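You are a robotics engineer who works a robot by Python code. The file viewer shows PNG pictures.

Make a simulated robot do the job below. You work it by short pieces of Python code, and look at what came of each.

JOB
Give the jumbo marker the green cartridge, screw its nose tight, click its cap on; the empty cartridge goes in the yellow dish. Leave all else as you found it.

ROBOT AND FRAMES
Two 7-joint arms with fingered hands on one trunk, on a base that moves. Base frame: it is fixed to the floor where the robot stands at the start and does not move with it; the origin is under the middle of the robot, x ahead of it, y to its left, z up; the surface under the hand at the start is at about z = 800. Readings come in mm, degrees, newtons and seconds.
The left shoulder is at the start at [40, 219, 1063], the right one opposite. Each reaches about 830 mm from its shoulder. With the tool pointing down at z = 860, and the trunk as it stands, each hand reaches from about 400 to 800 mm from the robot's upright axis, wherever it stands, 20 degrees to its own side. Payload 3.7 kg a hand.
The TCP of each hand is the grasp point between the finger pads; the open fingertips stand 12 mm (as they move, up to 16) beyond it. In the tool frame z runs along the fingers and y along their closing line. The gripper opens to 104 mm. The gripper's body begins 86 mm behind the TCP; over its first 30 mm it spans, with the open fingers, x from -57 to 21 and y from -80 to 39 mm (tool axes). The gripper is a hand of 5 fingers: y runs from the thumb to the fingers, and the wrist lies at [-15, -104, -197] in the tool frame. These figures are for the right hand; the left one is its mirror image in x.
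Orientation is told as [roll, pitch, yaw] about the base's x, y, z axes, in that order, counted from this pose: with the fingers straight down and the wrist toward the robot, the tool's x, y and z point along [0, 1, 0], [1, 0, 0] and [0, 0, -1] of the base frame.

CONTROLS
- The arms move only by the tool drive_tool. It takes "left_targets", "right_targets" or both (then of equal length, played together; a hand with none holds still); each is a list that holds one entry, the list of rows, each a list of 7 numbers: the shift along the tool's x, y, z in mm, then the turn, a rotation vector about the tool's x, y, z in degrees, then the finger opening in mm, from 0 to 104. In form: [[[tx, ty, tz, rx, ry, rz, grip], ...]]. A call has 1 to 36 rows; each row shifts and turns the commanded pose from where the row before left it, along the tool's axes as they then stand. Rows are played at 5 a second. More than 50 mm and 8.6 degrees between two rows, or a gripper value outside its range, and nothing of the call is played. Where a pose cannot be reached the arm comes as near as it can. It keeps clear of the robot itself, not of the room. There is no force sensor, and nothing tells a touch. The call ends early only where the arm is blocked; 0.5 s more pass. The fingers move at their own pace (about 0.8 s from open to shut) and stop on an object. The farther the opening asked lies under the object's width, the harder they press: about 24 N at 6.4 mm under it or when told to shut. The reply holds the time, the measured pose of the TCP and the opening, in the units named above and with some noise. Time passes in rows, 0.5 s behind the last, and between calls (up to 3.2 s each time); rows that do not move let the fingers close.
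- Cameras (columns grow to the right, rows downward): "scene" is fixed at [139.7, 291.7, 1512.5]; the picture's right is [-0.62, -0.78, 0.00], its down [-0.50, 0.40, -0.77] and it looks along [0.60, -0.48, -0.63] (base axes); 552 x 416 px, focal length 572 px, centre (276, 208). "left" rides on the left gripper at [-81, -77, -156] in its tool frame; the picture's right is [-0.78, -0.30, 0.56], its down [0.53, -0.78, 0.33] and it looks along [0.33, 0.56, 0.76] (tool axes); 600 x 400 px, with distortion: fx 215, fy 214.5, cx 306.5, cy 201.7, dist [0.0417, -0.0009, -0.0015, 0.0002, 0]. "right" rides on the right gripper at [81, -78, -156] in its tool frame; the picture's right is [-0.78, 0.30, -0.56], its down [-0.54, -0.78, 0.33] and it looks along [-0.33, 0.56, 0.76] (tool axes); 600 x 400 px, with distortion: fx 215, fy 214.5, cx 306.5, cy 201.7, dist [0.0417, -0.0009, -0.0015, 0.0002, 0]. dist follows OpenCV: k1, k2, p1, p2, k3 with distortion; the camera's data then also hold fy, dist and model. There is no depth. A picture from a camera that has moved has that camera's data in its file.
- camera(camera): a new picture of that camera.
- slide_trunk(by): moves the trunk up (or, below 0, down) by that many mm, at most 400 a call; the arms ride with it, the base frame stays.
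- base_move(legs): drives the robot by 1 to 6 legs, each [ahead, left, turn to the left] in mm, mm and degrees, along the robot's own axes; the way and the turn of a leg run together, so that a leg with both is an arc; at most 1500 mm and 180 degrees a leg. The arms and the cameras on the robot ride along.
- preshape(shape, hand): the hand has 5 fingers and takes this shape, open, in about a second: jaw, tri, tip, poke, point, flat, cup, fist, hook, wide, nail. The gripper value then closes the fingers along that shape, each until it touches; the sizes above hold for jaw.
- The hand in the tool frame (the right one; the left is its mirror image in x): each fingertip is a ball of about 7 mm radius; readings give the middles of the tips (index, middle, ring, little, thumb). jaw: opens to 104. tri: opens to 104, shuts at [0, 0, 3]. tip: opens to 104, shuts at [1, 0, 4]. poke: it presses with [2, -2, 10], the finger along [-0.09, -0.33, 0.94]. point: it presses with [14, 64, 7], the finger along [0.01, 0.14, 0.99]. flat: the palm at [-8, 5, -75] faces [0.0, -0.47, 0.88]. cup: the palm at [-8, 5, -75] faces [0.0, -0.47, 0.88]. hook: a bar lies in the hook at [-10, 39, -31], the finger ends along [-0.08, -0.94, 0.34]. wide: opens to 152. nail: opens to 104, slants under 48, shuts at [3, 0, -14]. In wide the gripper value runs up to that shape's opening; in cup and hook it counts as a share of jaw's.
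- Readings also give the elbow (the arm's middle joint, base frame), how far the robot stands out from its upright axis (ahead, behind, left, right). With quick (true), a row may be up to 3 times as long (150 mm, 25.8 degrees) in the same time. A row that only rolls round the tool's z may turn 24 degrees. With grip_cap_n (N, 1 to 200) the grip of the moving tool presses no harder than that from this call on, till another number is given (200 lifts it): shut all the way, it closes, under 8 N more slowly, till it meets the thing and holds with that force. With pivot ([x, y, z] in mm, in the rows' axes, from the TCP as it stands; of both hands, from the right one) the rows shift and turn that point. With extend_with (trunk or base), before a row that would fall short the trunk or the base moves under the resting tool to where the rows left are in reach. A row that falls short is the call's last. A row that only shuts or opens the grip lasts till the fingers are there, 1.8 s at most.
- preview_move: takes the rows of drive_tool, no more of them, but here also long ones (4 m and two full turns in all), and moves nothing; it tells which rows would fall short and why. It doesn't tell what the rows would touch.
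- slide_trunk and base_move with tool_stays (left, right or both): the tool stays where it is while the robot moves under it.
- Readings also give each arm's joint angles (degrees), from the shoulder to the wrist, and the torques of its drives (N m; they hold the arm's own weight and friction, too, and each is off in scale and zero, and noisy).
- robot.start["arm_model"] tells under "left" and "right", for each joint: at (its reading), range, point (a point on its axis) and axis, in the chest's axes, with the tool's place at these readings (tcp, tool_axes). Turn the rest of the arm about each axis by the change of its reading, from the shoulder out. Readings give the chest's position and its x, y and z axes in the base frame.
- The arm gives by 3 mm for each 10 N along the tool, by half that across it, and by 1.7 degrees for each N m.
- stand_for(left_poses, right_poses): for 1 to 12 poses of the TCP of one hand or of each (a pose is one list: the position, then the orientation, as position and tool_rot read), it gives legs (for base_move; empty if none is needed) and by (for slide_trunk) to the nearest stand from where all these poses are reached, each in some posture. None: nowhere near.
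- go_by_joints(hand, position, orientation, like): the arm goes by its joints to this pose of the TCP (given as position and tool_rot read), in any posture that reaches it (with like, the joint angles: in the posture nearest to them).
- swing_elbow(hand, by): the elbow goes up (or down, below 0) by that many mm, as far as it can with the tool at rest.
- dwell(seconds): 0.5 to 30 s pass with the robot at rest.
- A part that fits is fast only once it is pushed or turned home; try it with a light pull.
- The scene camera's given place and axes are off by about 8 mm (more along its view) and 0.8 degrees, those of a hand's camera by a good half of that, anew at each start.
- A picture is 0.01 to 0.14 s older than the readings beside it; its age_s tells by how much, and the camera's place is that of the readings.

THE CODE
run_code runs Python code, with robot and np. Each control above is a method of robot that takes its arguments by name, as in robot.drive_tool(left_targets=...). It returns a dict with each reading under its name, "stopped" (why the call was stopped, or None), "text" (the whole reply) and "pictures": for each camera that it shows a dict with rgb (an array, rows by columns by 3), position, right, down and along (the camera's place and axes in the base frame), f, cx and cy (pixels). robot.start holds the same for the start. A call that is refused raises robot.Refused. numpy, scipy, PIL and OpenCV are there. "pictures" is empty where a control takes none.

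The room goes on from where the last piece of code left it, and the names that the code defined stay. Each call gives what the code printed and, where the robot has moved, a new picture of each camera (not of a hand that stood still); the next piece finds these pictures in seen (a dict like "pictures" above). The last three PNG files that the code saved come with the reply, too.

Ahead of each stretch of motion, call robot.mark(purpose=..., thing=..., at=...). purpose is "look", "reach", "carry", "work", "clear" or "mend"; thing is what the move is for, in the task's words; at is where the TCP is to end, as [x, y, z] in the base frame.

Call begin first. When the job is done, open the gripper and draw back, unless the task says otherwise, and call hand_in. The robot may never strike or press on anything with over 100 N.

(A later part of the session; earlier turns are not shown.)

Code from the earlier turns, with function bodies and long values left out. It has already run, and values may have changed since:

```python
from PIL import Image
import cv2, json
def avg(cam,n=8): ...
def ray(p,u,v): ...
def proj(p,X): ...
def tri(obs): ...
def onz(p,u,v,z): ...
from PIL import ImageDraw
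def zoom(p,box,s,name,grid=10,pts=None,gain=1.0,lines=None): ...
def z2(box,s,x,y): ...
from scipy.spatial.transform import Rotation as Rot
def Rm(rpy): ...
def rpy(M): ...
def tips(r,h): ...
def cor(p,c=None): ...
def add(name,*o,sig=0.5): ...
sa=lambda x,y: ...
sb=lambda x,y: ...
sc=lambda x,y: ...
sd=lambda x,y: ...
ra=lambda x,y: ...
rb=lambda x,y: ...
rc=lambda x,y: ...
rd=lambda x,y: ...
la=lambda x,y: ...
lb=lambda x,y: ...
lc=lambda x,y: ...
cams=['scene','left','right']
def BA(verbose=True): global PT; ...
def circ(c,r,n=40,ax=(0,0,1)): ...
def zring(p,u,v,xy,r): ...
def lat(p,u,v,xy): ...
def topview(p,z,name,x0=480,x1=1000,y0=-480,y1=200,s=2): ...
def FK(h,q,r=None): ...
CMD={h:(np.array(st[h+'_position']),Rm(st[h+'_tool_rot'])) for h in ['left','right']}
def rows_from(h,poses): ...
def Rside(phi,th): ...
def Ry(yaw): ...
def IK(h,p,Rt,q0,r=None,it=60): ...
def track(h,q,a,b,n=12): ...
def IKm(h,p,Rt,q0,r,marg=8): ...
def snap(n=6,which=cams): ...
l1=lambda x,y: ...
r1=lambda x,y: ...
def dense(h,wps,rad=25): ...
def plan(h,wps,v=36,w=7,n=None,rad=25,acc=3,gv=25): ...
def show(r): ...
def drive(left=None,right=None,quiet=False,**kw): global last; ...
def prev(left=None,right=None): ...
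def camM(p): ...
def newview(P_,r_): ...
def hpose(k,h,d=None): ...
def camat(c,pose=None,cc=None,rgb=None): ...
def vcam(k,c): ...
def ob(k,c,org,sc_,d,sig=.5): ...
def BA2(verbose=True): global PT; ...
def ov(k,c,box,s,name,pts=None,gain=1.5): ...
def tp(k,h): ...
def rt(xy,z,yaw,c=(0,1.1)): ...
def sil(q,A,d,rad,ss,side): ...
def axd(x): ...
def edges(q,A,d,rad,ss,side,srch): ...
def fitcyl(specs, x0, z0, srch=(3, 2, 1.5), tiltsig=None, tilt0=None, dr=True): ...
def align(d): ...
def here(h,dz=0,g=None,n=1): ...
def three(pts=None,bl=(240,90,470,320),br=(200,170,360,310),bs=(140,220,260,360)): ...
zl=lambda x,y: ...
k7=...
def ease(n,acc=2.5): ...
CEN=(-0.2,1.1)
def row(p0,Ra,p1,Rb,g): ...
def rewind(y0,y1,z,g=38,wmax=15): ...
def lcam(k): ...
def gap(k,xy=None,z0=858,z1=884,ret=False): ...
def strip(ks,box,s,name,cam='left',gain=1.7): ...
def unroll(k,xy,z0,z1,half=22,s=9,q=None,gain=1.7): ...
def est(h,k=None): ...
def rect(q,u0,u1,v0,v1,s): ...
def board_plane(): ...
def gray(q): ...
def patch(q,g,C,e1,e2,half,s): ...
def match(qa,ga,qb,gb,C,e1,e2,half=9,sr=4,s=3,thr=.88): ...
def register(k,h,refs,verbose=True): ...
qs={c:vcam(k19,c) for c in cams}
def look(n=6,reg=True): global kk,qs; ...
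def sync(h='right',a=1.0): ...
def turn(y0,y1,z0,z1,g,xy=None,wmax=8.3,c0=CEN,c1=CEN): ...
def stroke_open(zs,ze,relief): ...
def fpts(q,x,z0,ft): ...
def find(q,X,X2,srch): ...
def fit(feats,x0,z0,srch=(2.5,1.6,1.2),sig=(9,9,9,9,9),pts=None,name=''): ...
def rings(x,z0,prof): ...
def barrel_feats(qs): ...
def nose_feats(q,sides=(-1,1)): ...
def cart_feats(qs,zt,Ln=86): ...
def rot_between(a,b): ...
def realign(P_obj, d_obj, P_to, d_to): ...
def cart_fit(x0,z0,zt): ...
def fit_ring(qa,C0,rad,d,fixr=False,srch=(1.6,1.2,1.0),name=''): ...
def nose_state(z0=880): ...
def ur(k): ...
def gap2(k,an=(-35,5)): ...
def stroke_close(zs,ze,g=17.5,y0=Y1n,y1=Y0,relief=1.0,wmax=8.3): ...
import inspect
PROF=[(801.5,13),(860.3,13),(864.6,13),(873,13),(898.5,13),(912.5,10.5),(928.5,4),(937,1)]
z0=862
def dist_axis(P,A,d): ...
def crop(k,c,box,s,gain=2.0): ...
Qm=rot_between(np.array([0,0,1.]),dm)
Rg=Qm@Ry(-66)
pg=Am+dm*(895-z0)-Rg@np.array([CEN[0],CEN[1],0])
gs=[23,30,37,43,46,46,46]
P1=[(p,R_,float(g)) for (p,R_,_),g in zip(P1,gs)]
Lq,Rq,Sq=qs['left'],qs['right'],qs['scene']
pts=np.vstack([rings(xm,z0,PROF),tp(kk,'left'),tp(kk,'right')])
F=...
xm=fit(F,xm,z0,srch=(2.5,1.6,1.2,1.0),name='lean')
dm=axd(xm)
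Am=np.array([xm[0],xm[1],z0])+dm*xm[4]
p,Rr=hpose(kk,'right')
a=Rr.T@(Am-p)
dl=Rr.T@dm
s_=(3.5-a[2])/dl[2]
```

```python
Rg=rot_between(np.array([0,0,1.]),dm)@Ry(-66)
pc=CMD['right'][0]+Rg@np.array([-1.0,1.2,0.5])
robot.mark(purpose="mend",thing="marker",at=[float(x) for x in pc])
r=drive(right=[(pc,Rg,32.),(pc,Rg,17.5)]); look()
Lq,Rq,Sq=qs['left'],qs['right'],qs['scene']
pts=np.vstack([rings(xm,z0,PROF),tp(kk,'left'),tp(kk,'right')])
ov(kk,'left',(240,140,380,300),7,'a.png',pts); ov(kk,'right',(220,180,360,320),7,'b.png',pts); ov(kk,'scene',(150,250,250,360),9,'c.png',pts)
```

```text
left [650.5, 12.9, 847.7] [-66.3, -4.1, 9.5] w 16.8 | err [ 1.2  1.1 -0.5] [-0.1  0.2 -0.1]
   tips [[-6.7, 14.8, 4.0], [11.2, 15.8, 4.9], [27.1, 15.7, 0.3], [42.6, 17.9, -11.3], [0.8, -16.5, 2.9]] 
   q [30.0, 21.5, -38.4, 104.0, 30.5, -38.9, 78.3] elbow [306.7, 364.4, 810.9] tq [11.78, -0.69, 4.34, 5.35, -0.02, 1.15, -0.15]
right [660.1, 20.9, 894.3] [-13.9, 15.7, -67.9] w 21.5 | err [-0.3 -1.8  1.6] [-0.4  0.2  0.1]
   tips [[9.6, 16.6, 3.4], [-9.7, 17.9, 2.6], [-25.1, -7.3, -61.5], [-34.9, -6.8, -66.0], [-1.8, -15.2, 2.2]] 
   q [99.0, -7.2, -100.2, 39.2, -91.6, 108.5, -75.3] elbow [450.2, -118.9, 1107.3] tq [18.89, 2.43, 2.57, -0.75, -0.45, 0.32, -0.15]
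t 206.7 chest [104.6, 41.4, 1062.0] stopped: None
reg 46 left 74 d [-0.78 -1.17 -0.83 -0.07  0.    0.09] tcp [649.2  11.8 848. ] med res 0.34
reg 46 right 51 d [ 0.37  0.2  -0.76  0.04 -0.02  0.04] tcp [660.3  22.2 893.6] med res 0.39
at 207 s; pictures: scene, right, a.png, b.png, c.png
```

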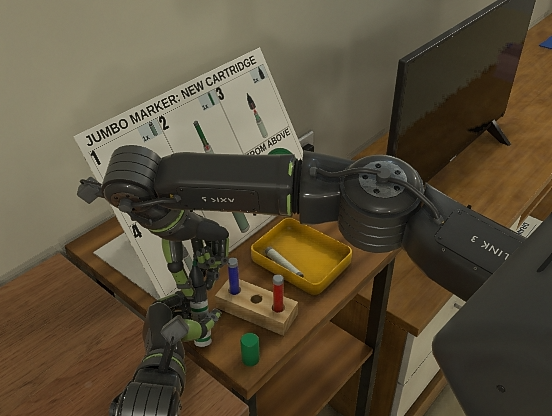

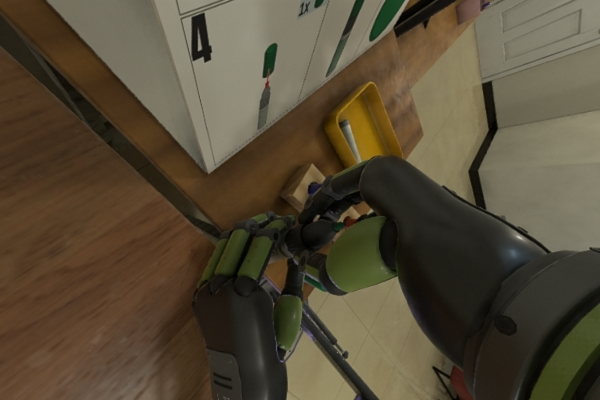

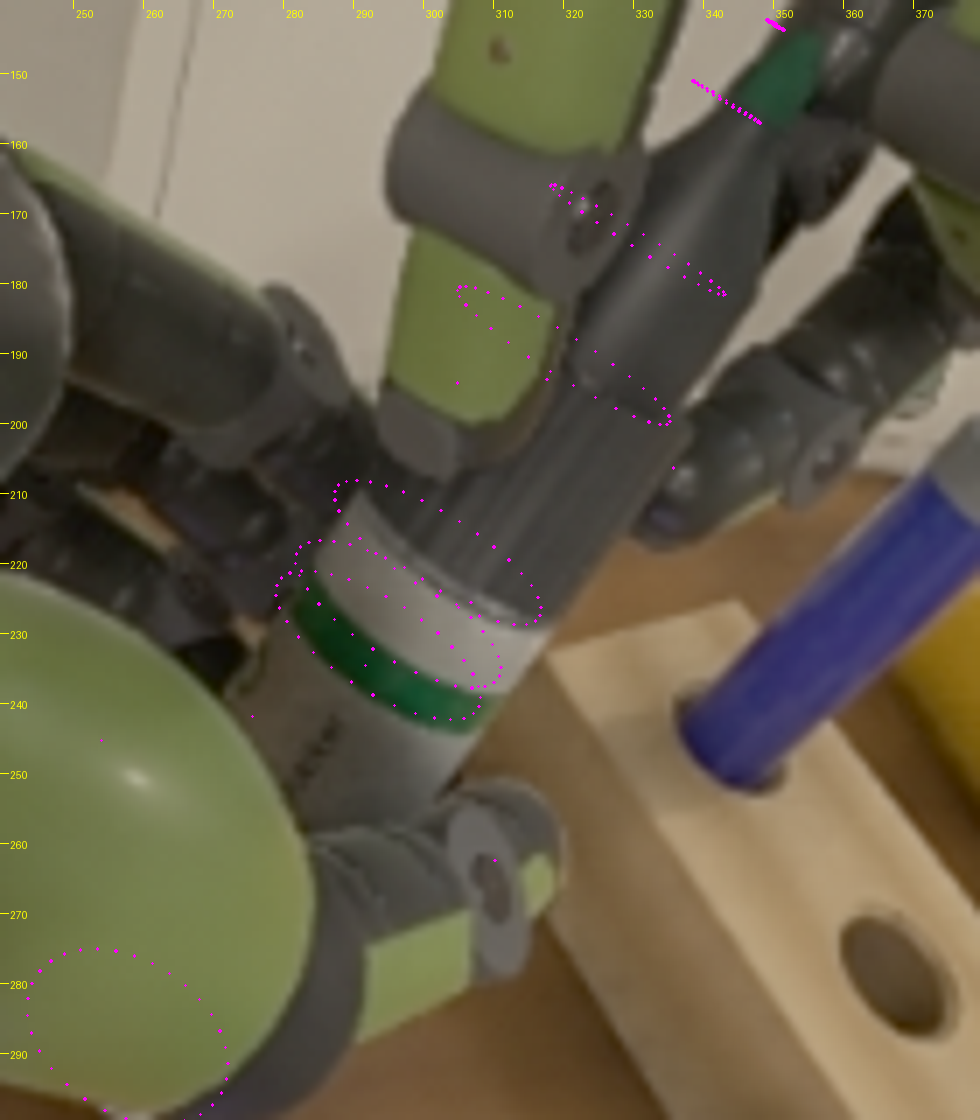

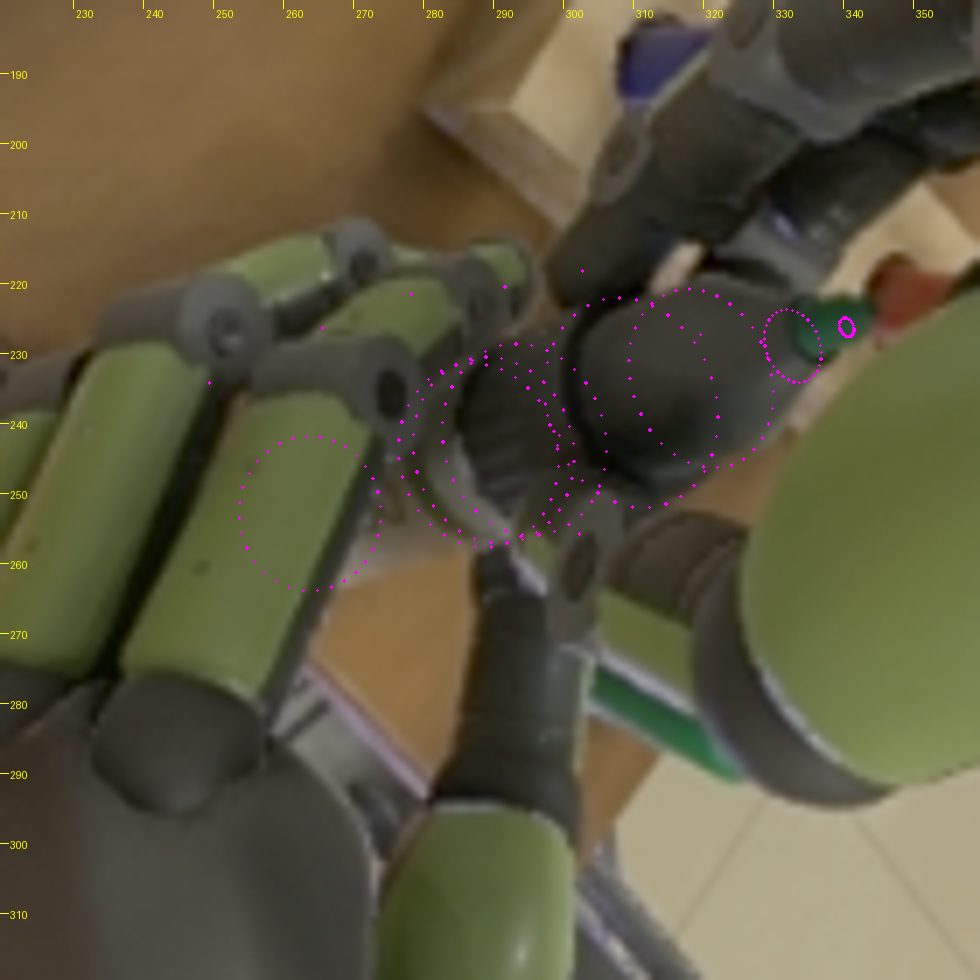

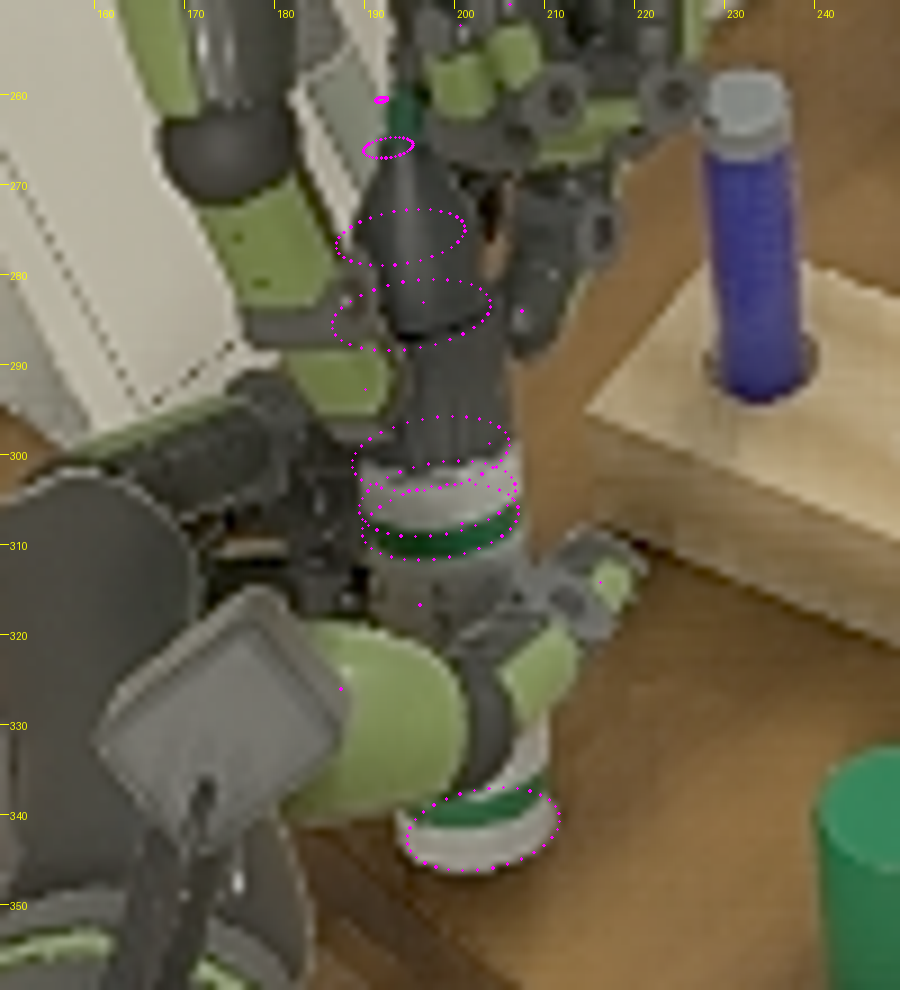

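```python
F=[(Lq,('ring',13,864.6,-60,60)),(Lq,('ring',13,860.3,-60,60)),(Lq,('sil',13,856,872,1)),(Lq,('sil',13,856,872,-1)),
   (Sq,('ring',13,801.5,-70,70)),(Sq,('sil',13,858,872,1)),(Sq,('sil',13,850,868,-1)),(Sq,('ring',13,864.6,-55,55)),(Sq,('ring',13,860.3,-55,55)),(Sq,('sil',13,803,815,1)),(Sq,('sil',13,803,812,-1))]
nibs=[(Lq,937,z2((240,140),7,812,36),6),(Sq,937,z2((150,250),9,405,88),4),(Rq,937,z2((220,180),7,868,312),4)]
xm2=fit(F,xm+[0,-1.3,0,-.03,0],z0,srch=(2.5,1.6,1.2,1.0),name='lean',pts=nibs)
dm=axd(xm2); Am=np.array([xm2[0],xm2[1],z0])+dm*xm2[4]
p,Rr=hpose(kk,'right'); a=Rr.T@(Am-p); dl=Rr.T@dm; s_=(3.5-a[2])/dl[2]; print('axis in right tool at tips',(a+dl*s_).round(1),dl.round(3),'s',z0+s_)
foot=Am+dm*(801.5-z0); print(foot)
ft_t=Rr.T@(foot-p); d_t=dl.copy()
M0=np.array([652.3,17.2])
def hold_pose(yaw,footpos,ft_t,d_t):
    Rb=Ry(yaw); Q=rot_between(Rb@d_t,np.array([0,0,1.])); Rn=Q@Rb
    return np.array(footpos)-Rn@ft_t,Rn
pe,Re=hold_pose(0,[*M0,804.0],ft_t,d_t); print(pe,rpy(Re))
# path: the foot rises 3 mm and swings across while the hand rights itself
R0=CMD['right'][1]; p0=CMD['right'][0]; f0=p0+R0@ft_t; rv=Rot.from_matrix(Re@R0.T).as_rotvec(); n=14
PR=[]
for u in ease(n):
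    Ru=Rot.from_rotvec(rv*u).as_matrix()@R0; fu=f0*(1-u)+np.r_[M0,804.0]*u+[0,0,3.5*min(1,4*u)*(1-u)]
    PR.append((fu-Ru@ft_t,Ru,17.5))
RL2=Rside(-80,10); pl2=np.r_[M0,854.5]+1.5*RL2[:,1]-1.5*RL2[:,2]
PL=[(CMD['left'][0],CMD['left'][1],50.)]
PL+=plan('left',[(pl2,RL2,50)],n=n)
PL=[(a_,b_,50.) for a_,b_,_ in PL]; PR=here('right')+PR
for (p_,R_,g),(pl_,Rl_,gl) in zip(PR,PL):
    d_=R_@d_t; f_=p_+R_@ft_t; a_=Rl_.T@(f_-pl_); dd=Rl_.T@d_
    print(p_.round(1),rpy(R_).round(0),'foot',f_.round(1),'low',round(f_[2]-13*np.hypot(*d_[:2]),1),'in L @x=-6',(a_+dd*(-6-a_[0])/dd[0]).round(0),'@42',(a_+dd*(42-a_[0])/dd[0]).round(0))
print(prev(left=PL,right=PR))
```

```text
lean at z 862 [648.49  25.92] tilt [ 19.8  -12.54] dz 1.36 
     [('l', 'r', 864.6, 0.05), ('l', 'r', 860.3, -1.19), ('l', 's', 856, -0.52), ('l', 's', 856, -0.79), ('s', 'r', 801.5, 0.22), ('s', 's', 858, 0.14), ('s', 's', 850, 0.45), ('s', 'r', 864.6, 0.29), ('s', 'r', 860.3, -0.37), ('s', 's', 803, 0.18), ('s', 's', 803, 0.23)]
axis in right tool at tips [-2.1  2.3  3.5] [-0.02   0.043 -0.999] s 891.0497998659608
[629.57345143  37.90144349 807.26071867]
[649.81702992  19.31794699 896.90473292] [-1.12711921 -2.47498182  0.02434842]
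[660.4  22.7 892.7] [0. 0. 0.] foot [630.   38.9 806.3] low 801.4 in L @x=-6 [ -6.   3. -19.] @42 [ 42. -15. -12.]
[660.5  23.1 893.3] [-0. -1.  2.] foot [630.6  38.3 806.6] low 801.8 in L @x=-6 [ -6.   3. -18.] @42 [ 42. -15. -12.]
[660.7  23.8 894.6] [-0. -2.  6.] foot [631.9  37.  807.2] low 802.7 in L @x=-6 [ -6.   3. -18.] @42 [ 42. -14. -11.]
[660.7  24.6 896.2] [-0. -4. 11.] foot [633.7  35.2 807.9] low 803.7 in L @x=-6 [ -6.   3. -17.] @42 [ 42. -13.  -9.]
[660.4  25.3 897.6] [-1. -6. 17.] foot [635.6  33.4 808.3] low 804.5 in L @x=-6 [ -6.   3. -16.] @42 [ 42. -12.  -7.]
[659.9  25.7 897.9] [-1. -8. 22.] foot [637.4  31.6 807.9] low 804.4 in L @x=-6 [ -6.   3. -15.] @42 [ 42. -11.  -5.]
[659.1  25.9 898.1] [-2. -9. 28.] foot [639.3  29.8 807.4] low 804.4 in L @x=-6 [ -6.   3. -13.] @42 [ 42. -10.  -4.]
[658.1  25.9 898.3] [ -3. -11.  33.] foot [641.1  28.  806.9] low 804.3 in L @x=-6 [ -6.   2. -12.] @42 [42. -9. -2.]
[657.   25.6 898.3] [ -4. -13.  39.] foot [643.   26.2 806.4] low 804.2 in L @x=-6 [ -6.   2. -10.] @42 [42. -7.  0.]
[655.7  24.9 898.3] [ -6. -14.  45.] foot [644.8  24.4 805.9] low 804.2 in L @x=-6 [-6.  1. -8.] @42 [42. -6.  2.]
[654.4  24.  898.1] [ -7. -15.  50.] foot [646.7  22.6 805.5] low 804.1 in L @x=-6 [-6.  1. -6.] @42 [42. -5.  4.]
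[652.9  22.8 897.8] [ -9. -17.  56.] foot [648.5  20.9 805. ] low 804.1 in L @x=-6 [-6. -0. -4.] @42 [42. -4.  5.]
[651.4  21.3 897.4] [-11. -18.  62.] foot [650.4  19.1 804.5] low 804.0 in L @x=-6 [-6. -1. -2.] @42 [42. -3.  7.]
[650.3  20.  897.1] [-12. -18.  67.] foot [651.7  17.8 804.2] low 804.0 in L @x=-6 [-6. -1. -0.] @42 [42. -2.  8.]
[649.8  19.3 896.9] [-13. -18.  69.] foot [652.3  17.2 804. ] low 804.0 in L @x=-6 [-6. -2.  0.] @42 [42. -2.  9.]
every row is in reach
True
at 207 s; pictures: scene
```

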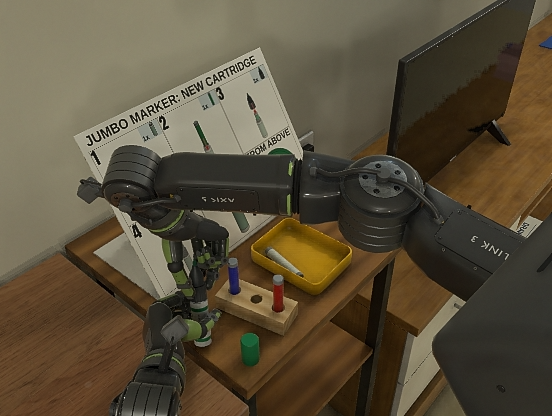

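```python
import types,builtins
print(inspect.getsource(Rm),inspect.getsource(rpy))
Rstart=R0.copy(); R0=np.array([[0,1,0],[1,0,0],[0,0,-1.]])
used={}
def names(co):
    import dis
    s={i.argval for i in dis.get_instructions(co) if i.opname=='LOAD_GLOBAL'}
    for c in co.co_consts:
        if isinstance(c,types.CodeType): s|=names(c)
    return s
G_=globals()
for n_,f_ in list(G_.items()):
    if isinstance(f_,types.FunctionType) and f_.__globals__ is G_:
        for m in names(f_.__code__):
            if m in G_ and not isinstance(G_[m],(types.FunctionType,types.ModuleType,type)): used.setdefault(m,[]).append(n_)
for m,v in used.items(): print(m,type(G_[m]).__name__,v)
print(rpy(CMD['right'][1]),rpy(CMD['left'][1]),rpy(Re),rpy(PR[-1][1]))
```

```text
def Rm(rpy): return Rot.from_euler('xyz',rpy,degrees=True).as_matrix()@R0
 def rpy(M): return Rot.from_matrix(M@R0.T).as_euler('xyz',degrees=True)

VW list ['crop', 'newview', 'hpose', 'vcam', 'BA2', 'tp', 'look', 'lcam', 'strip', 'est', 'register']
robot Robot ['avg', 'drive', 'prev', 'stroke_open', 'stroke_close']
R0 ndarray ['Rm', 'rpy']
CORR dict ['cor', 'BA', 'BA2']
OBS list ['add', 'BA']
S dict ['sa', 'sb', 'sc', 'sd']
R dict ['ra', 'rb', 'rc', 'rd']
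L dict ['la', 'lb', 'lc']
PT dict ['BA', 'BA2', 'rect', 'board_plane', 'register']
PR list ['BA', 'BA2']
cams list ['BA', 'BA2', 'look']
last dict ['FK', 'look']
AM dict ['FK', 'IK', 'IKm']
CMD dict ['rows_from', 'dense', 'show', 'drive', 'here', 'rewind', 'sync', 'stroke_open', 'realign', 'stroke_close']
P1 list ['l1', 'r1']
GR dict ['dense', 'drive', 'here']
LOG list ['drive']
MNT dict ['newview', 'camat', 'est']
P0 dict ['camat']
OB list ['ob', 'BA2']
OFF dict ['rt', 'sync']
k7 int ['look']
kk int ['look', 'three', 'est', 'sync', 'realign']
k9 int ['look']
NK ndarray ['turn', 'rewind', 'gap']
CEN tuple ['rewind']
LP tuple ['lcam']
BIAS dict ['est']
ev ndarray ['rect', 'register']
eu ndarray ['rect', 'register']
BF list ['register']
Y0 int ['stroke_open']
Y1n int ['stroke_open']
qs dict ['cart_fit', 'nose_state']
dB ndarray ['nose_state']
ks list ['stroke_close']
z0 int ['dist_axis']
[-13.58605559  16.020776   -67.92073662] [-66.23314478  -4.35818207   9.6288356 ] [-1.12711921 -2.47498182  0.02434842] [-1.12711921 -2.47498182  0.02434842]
at 207 s; pictures: none, as the robot has not moved
```

```python
robot.mark(purpose="mend",thing="marker",at=[float(x) for x in PR[-1][0]])
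r=drive(left=PL,right=PR); look()
Lq,Rq,Sq=qs['left'],qs['right'],qs['scene']
pts=np.vstack([rings(np.array([652.3,17.2,0,0,2.5]),z0,PROF),tp(kk,'left'),tp(kk,'right')])
ov(kk,'left',(240,140,400,320),6,'a.png',pts); ov(kk,'right',(220,180,360,320),7,'b.png',pts); ov(kk,'scene',(150,240,260,360),9,'c.png',pts)
```

```text
left [654.9, 17.3, 855.0] [-80.3, 0.1, 10.0] w 48.7 | err [ 1.4 -1.6  0.2] [-0.3  0.   0. ]
   tips [[-5.9, 31.8, 4.6], [11.8, 31.8, 3.9], [27.4, 32.0, -0.2], [42.0, 35.6, -11.8], [0.7, -32.9, 2.9]] 
   q [26.8, 22.0, -37.0, 99.9, 40.5, -25.3, 78.1] elbow [289.7, 367.6, 805.6] tq [12.06, -0.61, 4.41, 5.86, 0.03, 1.14, -0.13]
right [651.4, 15.8, 896.4] [-1.1, -2.1, -0.3] w 21.0 | err [ 1.6 -3.5 -0.5] [ 0.   0.4 -0.3]
   tips [[8.2, 16.9, 3.6], [-9.3, 17.2, 3.1], [-26.7, -5.0, -65.4], [-37.0, -4.1, -70.8], [-1.7, -16.7, 3.1]] 
   q [104.8, 19.8, -103.3, 96.6, -116.6, 73.7, -96.7] elbow [438.4, -268.7, 1133.6] tq [16.57, 1.18, 5.73, -0.75, -0.86, -0.13, -0.14]
t 211.3 chest [104.7, 40.5, 1061.9] stopped: None
reg 47 left 99 d [-0.43 -0.33 -0.71  0.02 -0.02 -0.06] tcp [654.2  16.9 854.2] med res 0.12
reg 47 right 273 d [-0.63 -0.15  0.3  -0.09 -0.03 -0.03] tcp [650.3  17.1 896.8] med res 0.26
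at 211 s; pictures: scene, right, left, a.png, b.png, c.png
```

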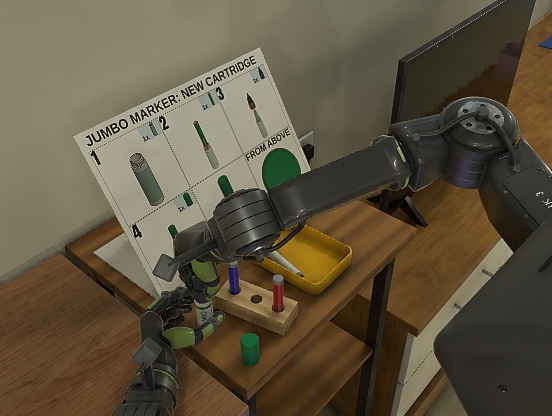

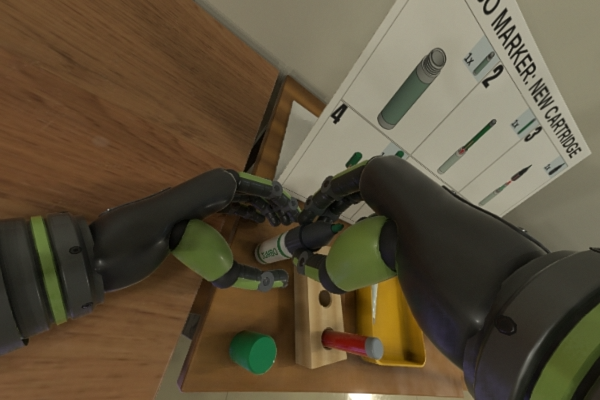

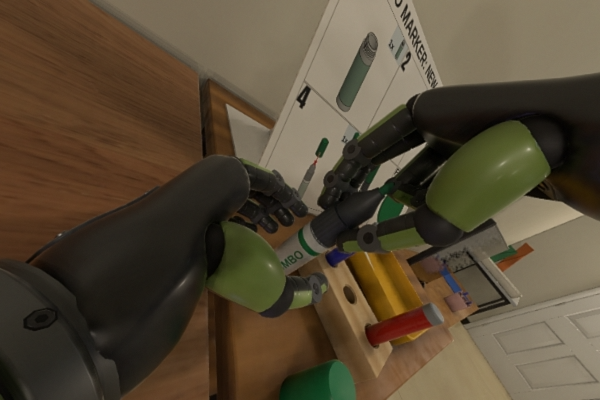

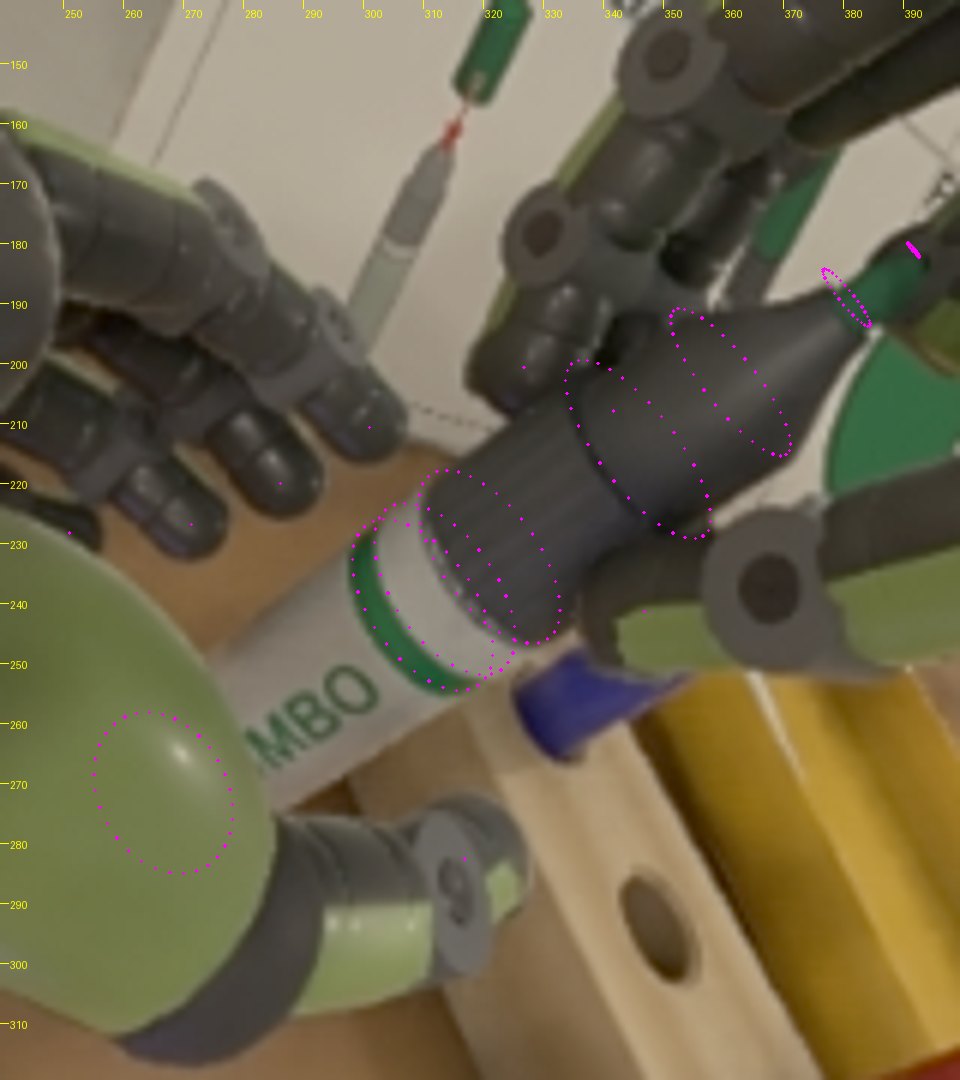

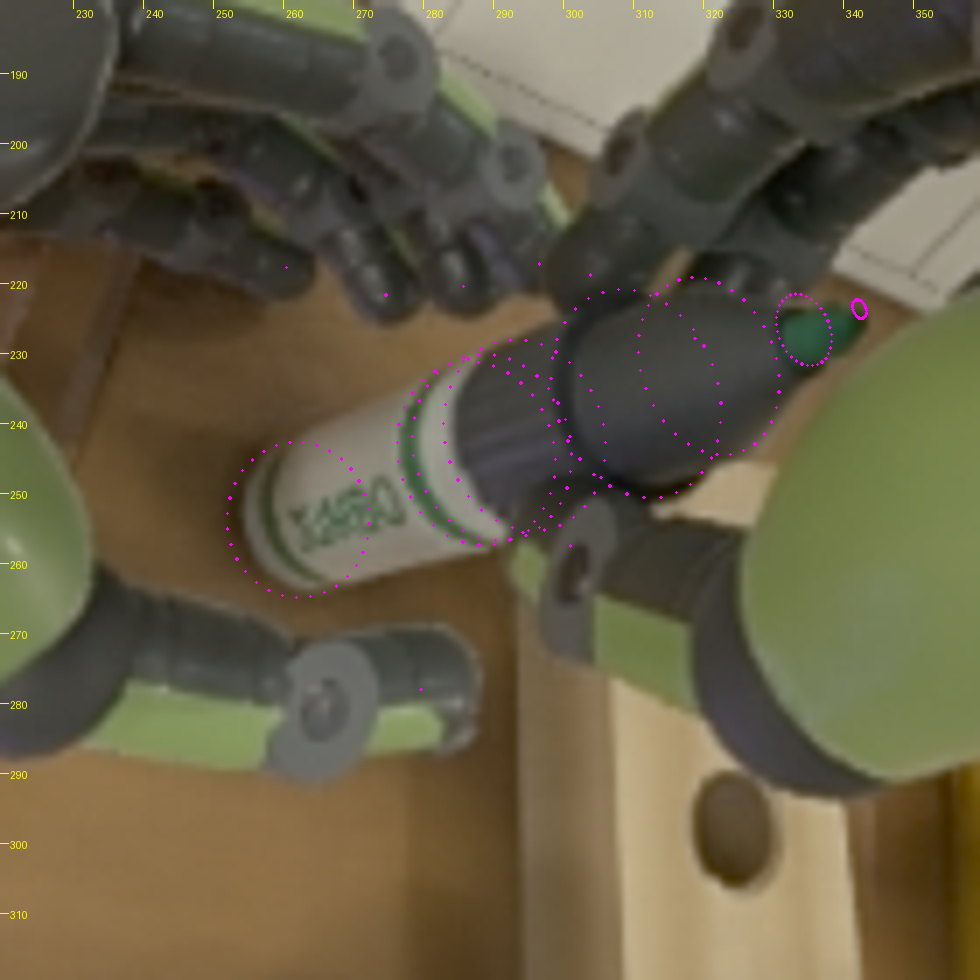

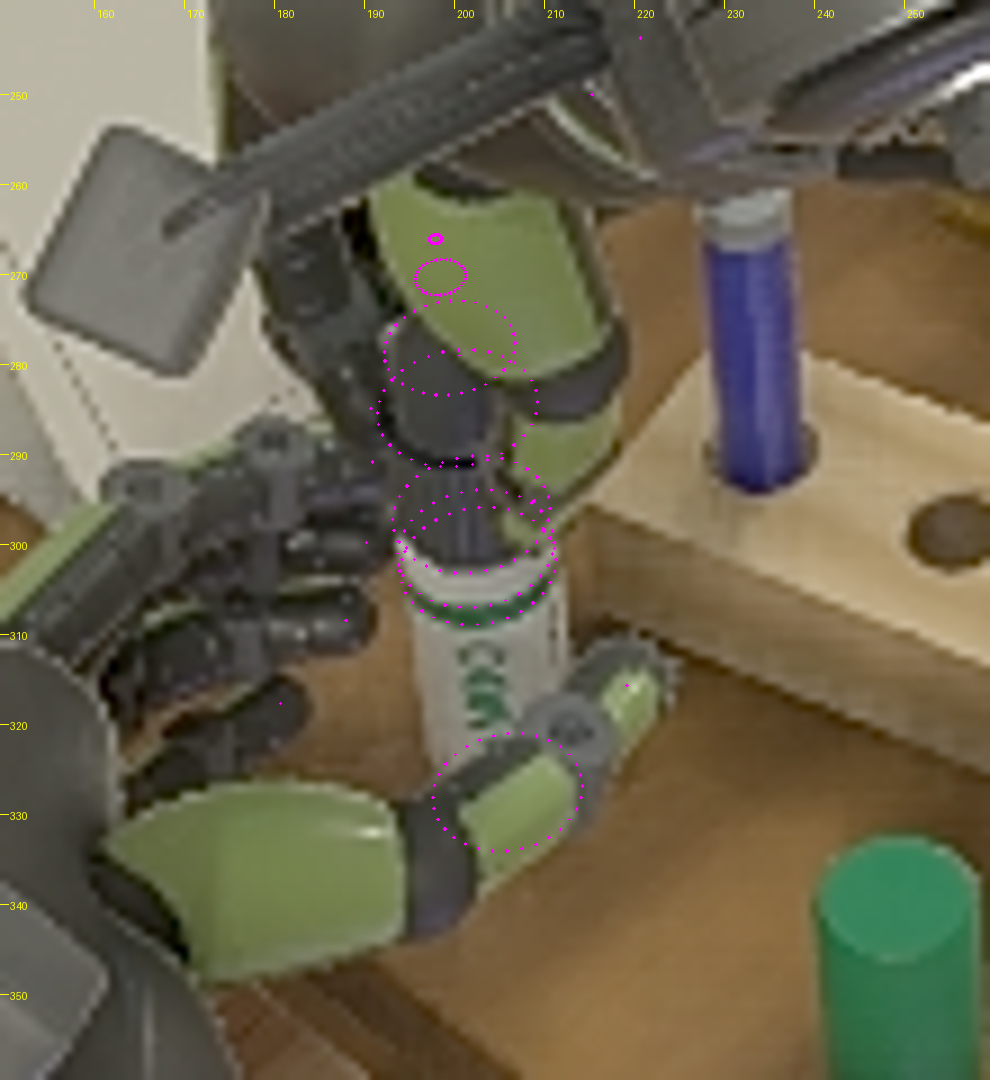

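```python
F=[(Lq,('ring',13,864.6,-60,60)),(Lq,('ring',13,860.3,-60,60)),(Lq,('sil',13,845,872,1)),(Lq,('sil',13,845,872,-1)),(Lq,('sil',10.4,903,911,1)),(Lq,('sil',10.4,903,911,-1)),
   (Sq,('sil',13,835,868,1)),(Sq,('sil',13,825,868,-1)),(Sq,('ring',13,864.6,-55,55)),(Sq,('ring',13,860.3,-55,55)),
   (Rq,('ring',13,801.5,-70,70)),(Rq,('sil',13,803,858,1)),(Rq,('sil',13,803,858,-1)),(Rq,('ring',13,864.6,-55,55)),(Rq,('ring',13,860.3,-55,55))]
xu=fit(F,[652.3,17.2,0,0,2.5],z0,srch=(2.5,1.6,1.2,1.0),name='up')
du=axd(xu); Au=np.array([xu[0],xu[1],z0])+du*xu[4]; print('foot',Au+du*(801.5-z0),'nose',Au+du*30)
for h in ('left','right'):
    p,Rr=hpose(kk,h); a=Rr.T@(Au-p); dl=Rr.T@du
    j=0 if h=='left' else 2; t_=0 if h=='left' else 3.5
    print(h,(a+dl*(t_-a[j])/dl[j]).round(1),dl.round(3),'cmd err',(p-CMD[h][0]).round(1))
def urx(k,x,za=835,zb=945,half=18,s=9,c='left',gain=1.7):
    q=vcam(k,c); d=axd(x); A=np.array([x[0],x[1],862.])+d*x[4]; w=q['position']-A; w-=d*(w@d); w/=np.linalg.norm(w); t=np.cross(d,w)
    a=np.arange(-half,half,1/s); zs=np.arange(zb,za,-1/s); AA,ZZ=np.meshgrid(a,zs)
    uv=proj(q,A+np.outer(AA.ravel(),t)+np.outer(ZZ.ravel()-862,d)).astype(np.float32).reshape(*AA.shape,2)
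    im=cv2.remap(q['rgb'],uv[...,0],uv[...,1],cv2.INTER_CUBIC); im=Image.fromarray((255*(im/255.)**(1/gain)).astype(np.uint8)); dr=ImageDraw.Draw(im)
    for z in range(int(za//5+1)*5,int(zb),5):
        dr.line([0,(zb-z)*s,12,(zb-z)*s],fill=(255,255,0)); dr.line([half*s-3,(zb-z)*s,half*s+3,(zb-z)*s],fill=(255,0,255))
        if z%10==0: dr.text((14,(zb-z)*s-5),str(z),fill=(255,255,0))
    return np.array(im)
q7={c:vcam(k7,c) for c in cams}; x7=fit(barrel_feats(q7)+[(q7['left'],('sil',10.4,902,909,1)),(q7['left'],('sil',10.4,902,909,-1))],(649,15),862,name='k7')
Image.fromarray(np.hstack([urx(k7,x7),urx(45,xm),urx(kk,xu)])).save('a.png')
```

```text
up at z 862 [653.12  15.62] tilt [-1.98  0.9 ] dz 1.16 
     [('l', 'r', 864.6, 0.19), ('l', 'r', 860.3, -0.78), ('l', 's', 845, -0.27), ('l', 's', 845, -0.17), ('l', 's', 903, 0.08), ('l', 's', 903, 0.8), ('s', 's', 835, 0.12), ('s', 's', 825, 0.2), ('s', 'r', 864.6, 0.26), ('s', 'r', 860.3, -0.38), ('r', 'r', 801.5, 0.05), ('r', 's', 803, 0.08), ('r', 's', 803, -0.09), ('r', 'r', 864.6, 0.35), ('r', 'r', 860.3, -0.18)]
foot [655.17577073  14.6929459  802.70498696] nose [652.04398325  16.11163923 893.13965518]
left [ 0.  -1.   1.2] [-0.981 -0.033 -0.19 ] cmd err [ 0.7 -2.1 -0.5]
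right [-0.9  1.6  3.5] [-0.005  0.001 -1.   ] cmd err [ 0.5 -2.2 -0.1]
k7 at z 862 [649.04  14.5 ] tilt [-0.52  0.71] dz -0.45 
     [('l', 'r', 864.6, 0.23), ('l', 'r', 860.3, -0.78), ('l', 's', 858, 0.18), ('l', 's', 866, -0.25), ('s', 'r', 801.5, 0.08), ('s', 's', 858, -0.14), ('s', 's', 850, 0.08), ('s', 'r', 864.6, 0.25), ('s', 'r', 860.3, -0.14), ('l', 's', 902, 0.05), ('l', 's', 902, -0.05)]
at 211 s; pictures: a.png
```

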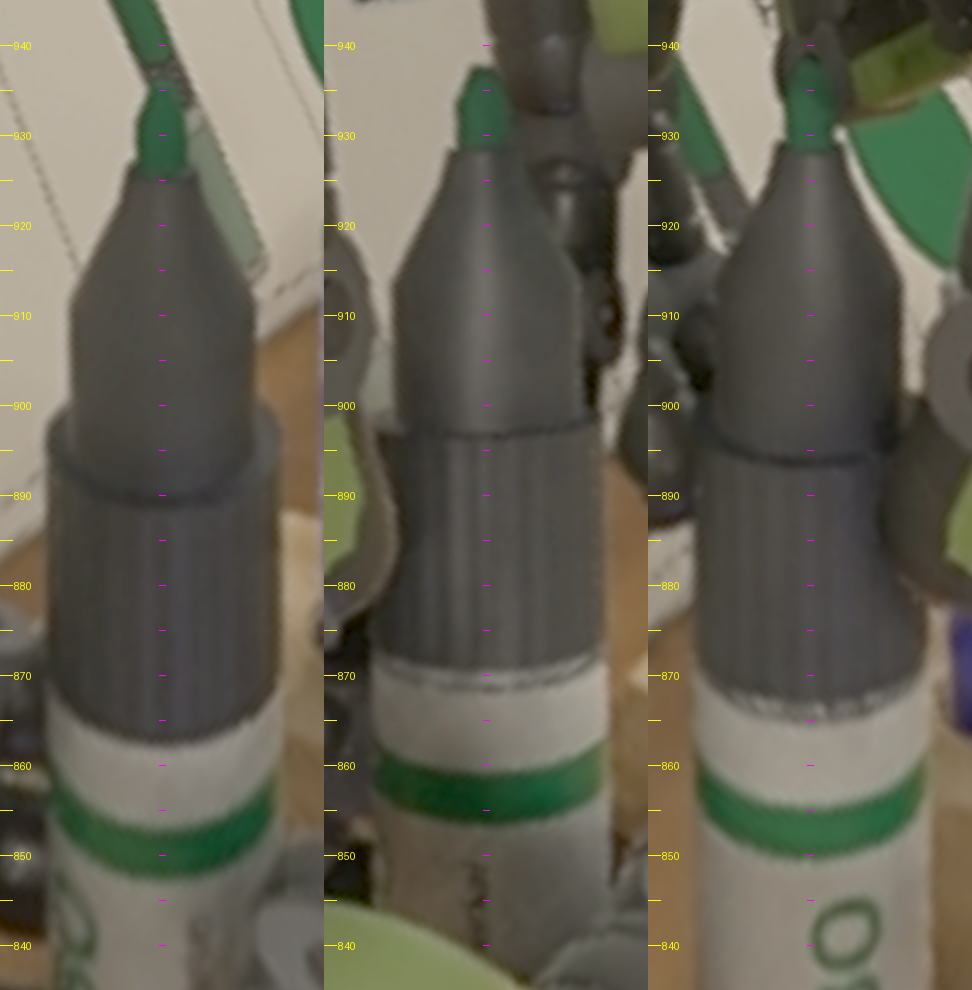

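```python
ph,Rh=hpose(kk,'right'); Pn=Au+du*30; c_t=Rh.T@(Pn-ph)
Rn=Rm([-0.2,-0.4,0]); pn=np.array([653.5,14.5,Pn[2]-2.2])-Rn@c_t
pcmd=CMD['right'][0]+(pn-ph); print(pn,pcmd,c_t)
PR_=plan('right',[(pcmd,Rn,17.5)],n=3); PR_+=[PR_[-1]]*2
PL_=[(CMD['left'][0],CMD['left'][1],float(g)) for g in (46,40,34,28,16)]
robot.mark(purpose="mend",thing="marker",at=[float(x) for x in pcmd])
r=drive(left=PL_,right=PR_); look()
Lq,Rq,Sq=qs['left'],qs['right'],qs['scene']
pts=np.vstack([rings(np.array([653.5,14.5,0,0,-.4]),z0,PROF),tp(kk,'left'),tp(kk,'right')])
ov(kk,'left',(240,140,400,320),6,'a.png',pts); ov(kk,'right',(220,180,360,320),7,'b.png',pts); ov(kk,'scene',(150,240,260,360),9,'c.png',pts)
```

```text
[651.88707731  15.41188408 894.71035955] [651.37546919  17.63249841 894.76905592] [-0.89867733  1.58655912  3.78503274]
left [654.6, 16.4, 853.2] [-80.3, 0.0, 10.0] w 25.1 | err [ 1.1 -2.5 -1.6] [-0.3 -0.1 -0. ]
   tips [[-6.2, 18.6, 3.4], [11.5, 19.9, 3.2], [27.9, 20.3, -0.2], [42.7, 19.9, -12.4], [-0.9, -14.8, 2.0]] 
   q [26.6, 21.9, -36.9, 100.0, 40.4, -25.3, 78.1] elbow [290.7, 366.0, 802.4] tq [12.05, 0.83, 5.11, 5.07, 0.03, 1.39, -0.07]
right [653.1, 15.4, 894.9] [-0.3, -0.3, -0.2] w 20.9 | err [ 1.7 -2.2  0.1] [-0.1  0.1 -0.2]
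   tips [[8.2, 16.9, 3.6], [-9.3, 17.2, 3.1], [-26.7, -5.0, -65.4], [-37.0, -4.1, -70.8], [-0.1, -15.7, 3.2]] 
   q [104.3, 20.0, -102.7, 94.8, -114.7, 73.0, -98.7] elbow [439.7, -270.8, 1130.5] tq [15.94, 1.04, 5.46, 0.05, -0.23, -0.03, -0.15]
t 213.4 chest [104.6, 40.5, 1061.9] stopped: None
reg 48 left 96 d [-0.19 -0.23 -0.73 -0.01 -0.   -0.01] tcp [653.3  16.6 854.1] med res 0.13
reg 48 right 250 d [-0.31 -0.25 -0.29 -0.13  0.01 -0.03] tcp [652.6  16.4 895. ] med res 0.27
at 213 s; pictures: scene, left, a.png, b.png, c.png
```

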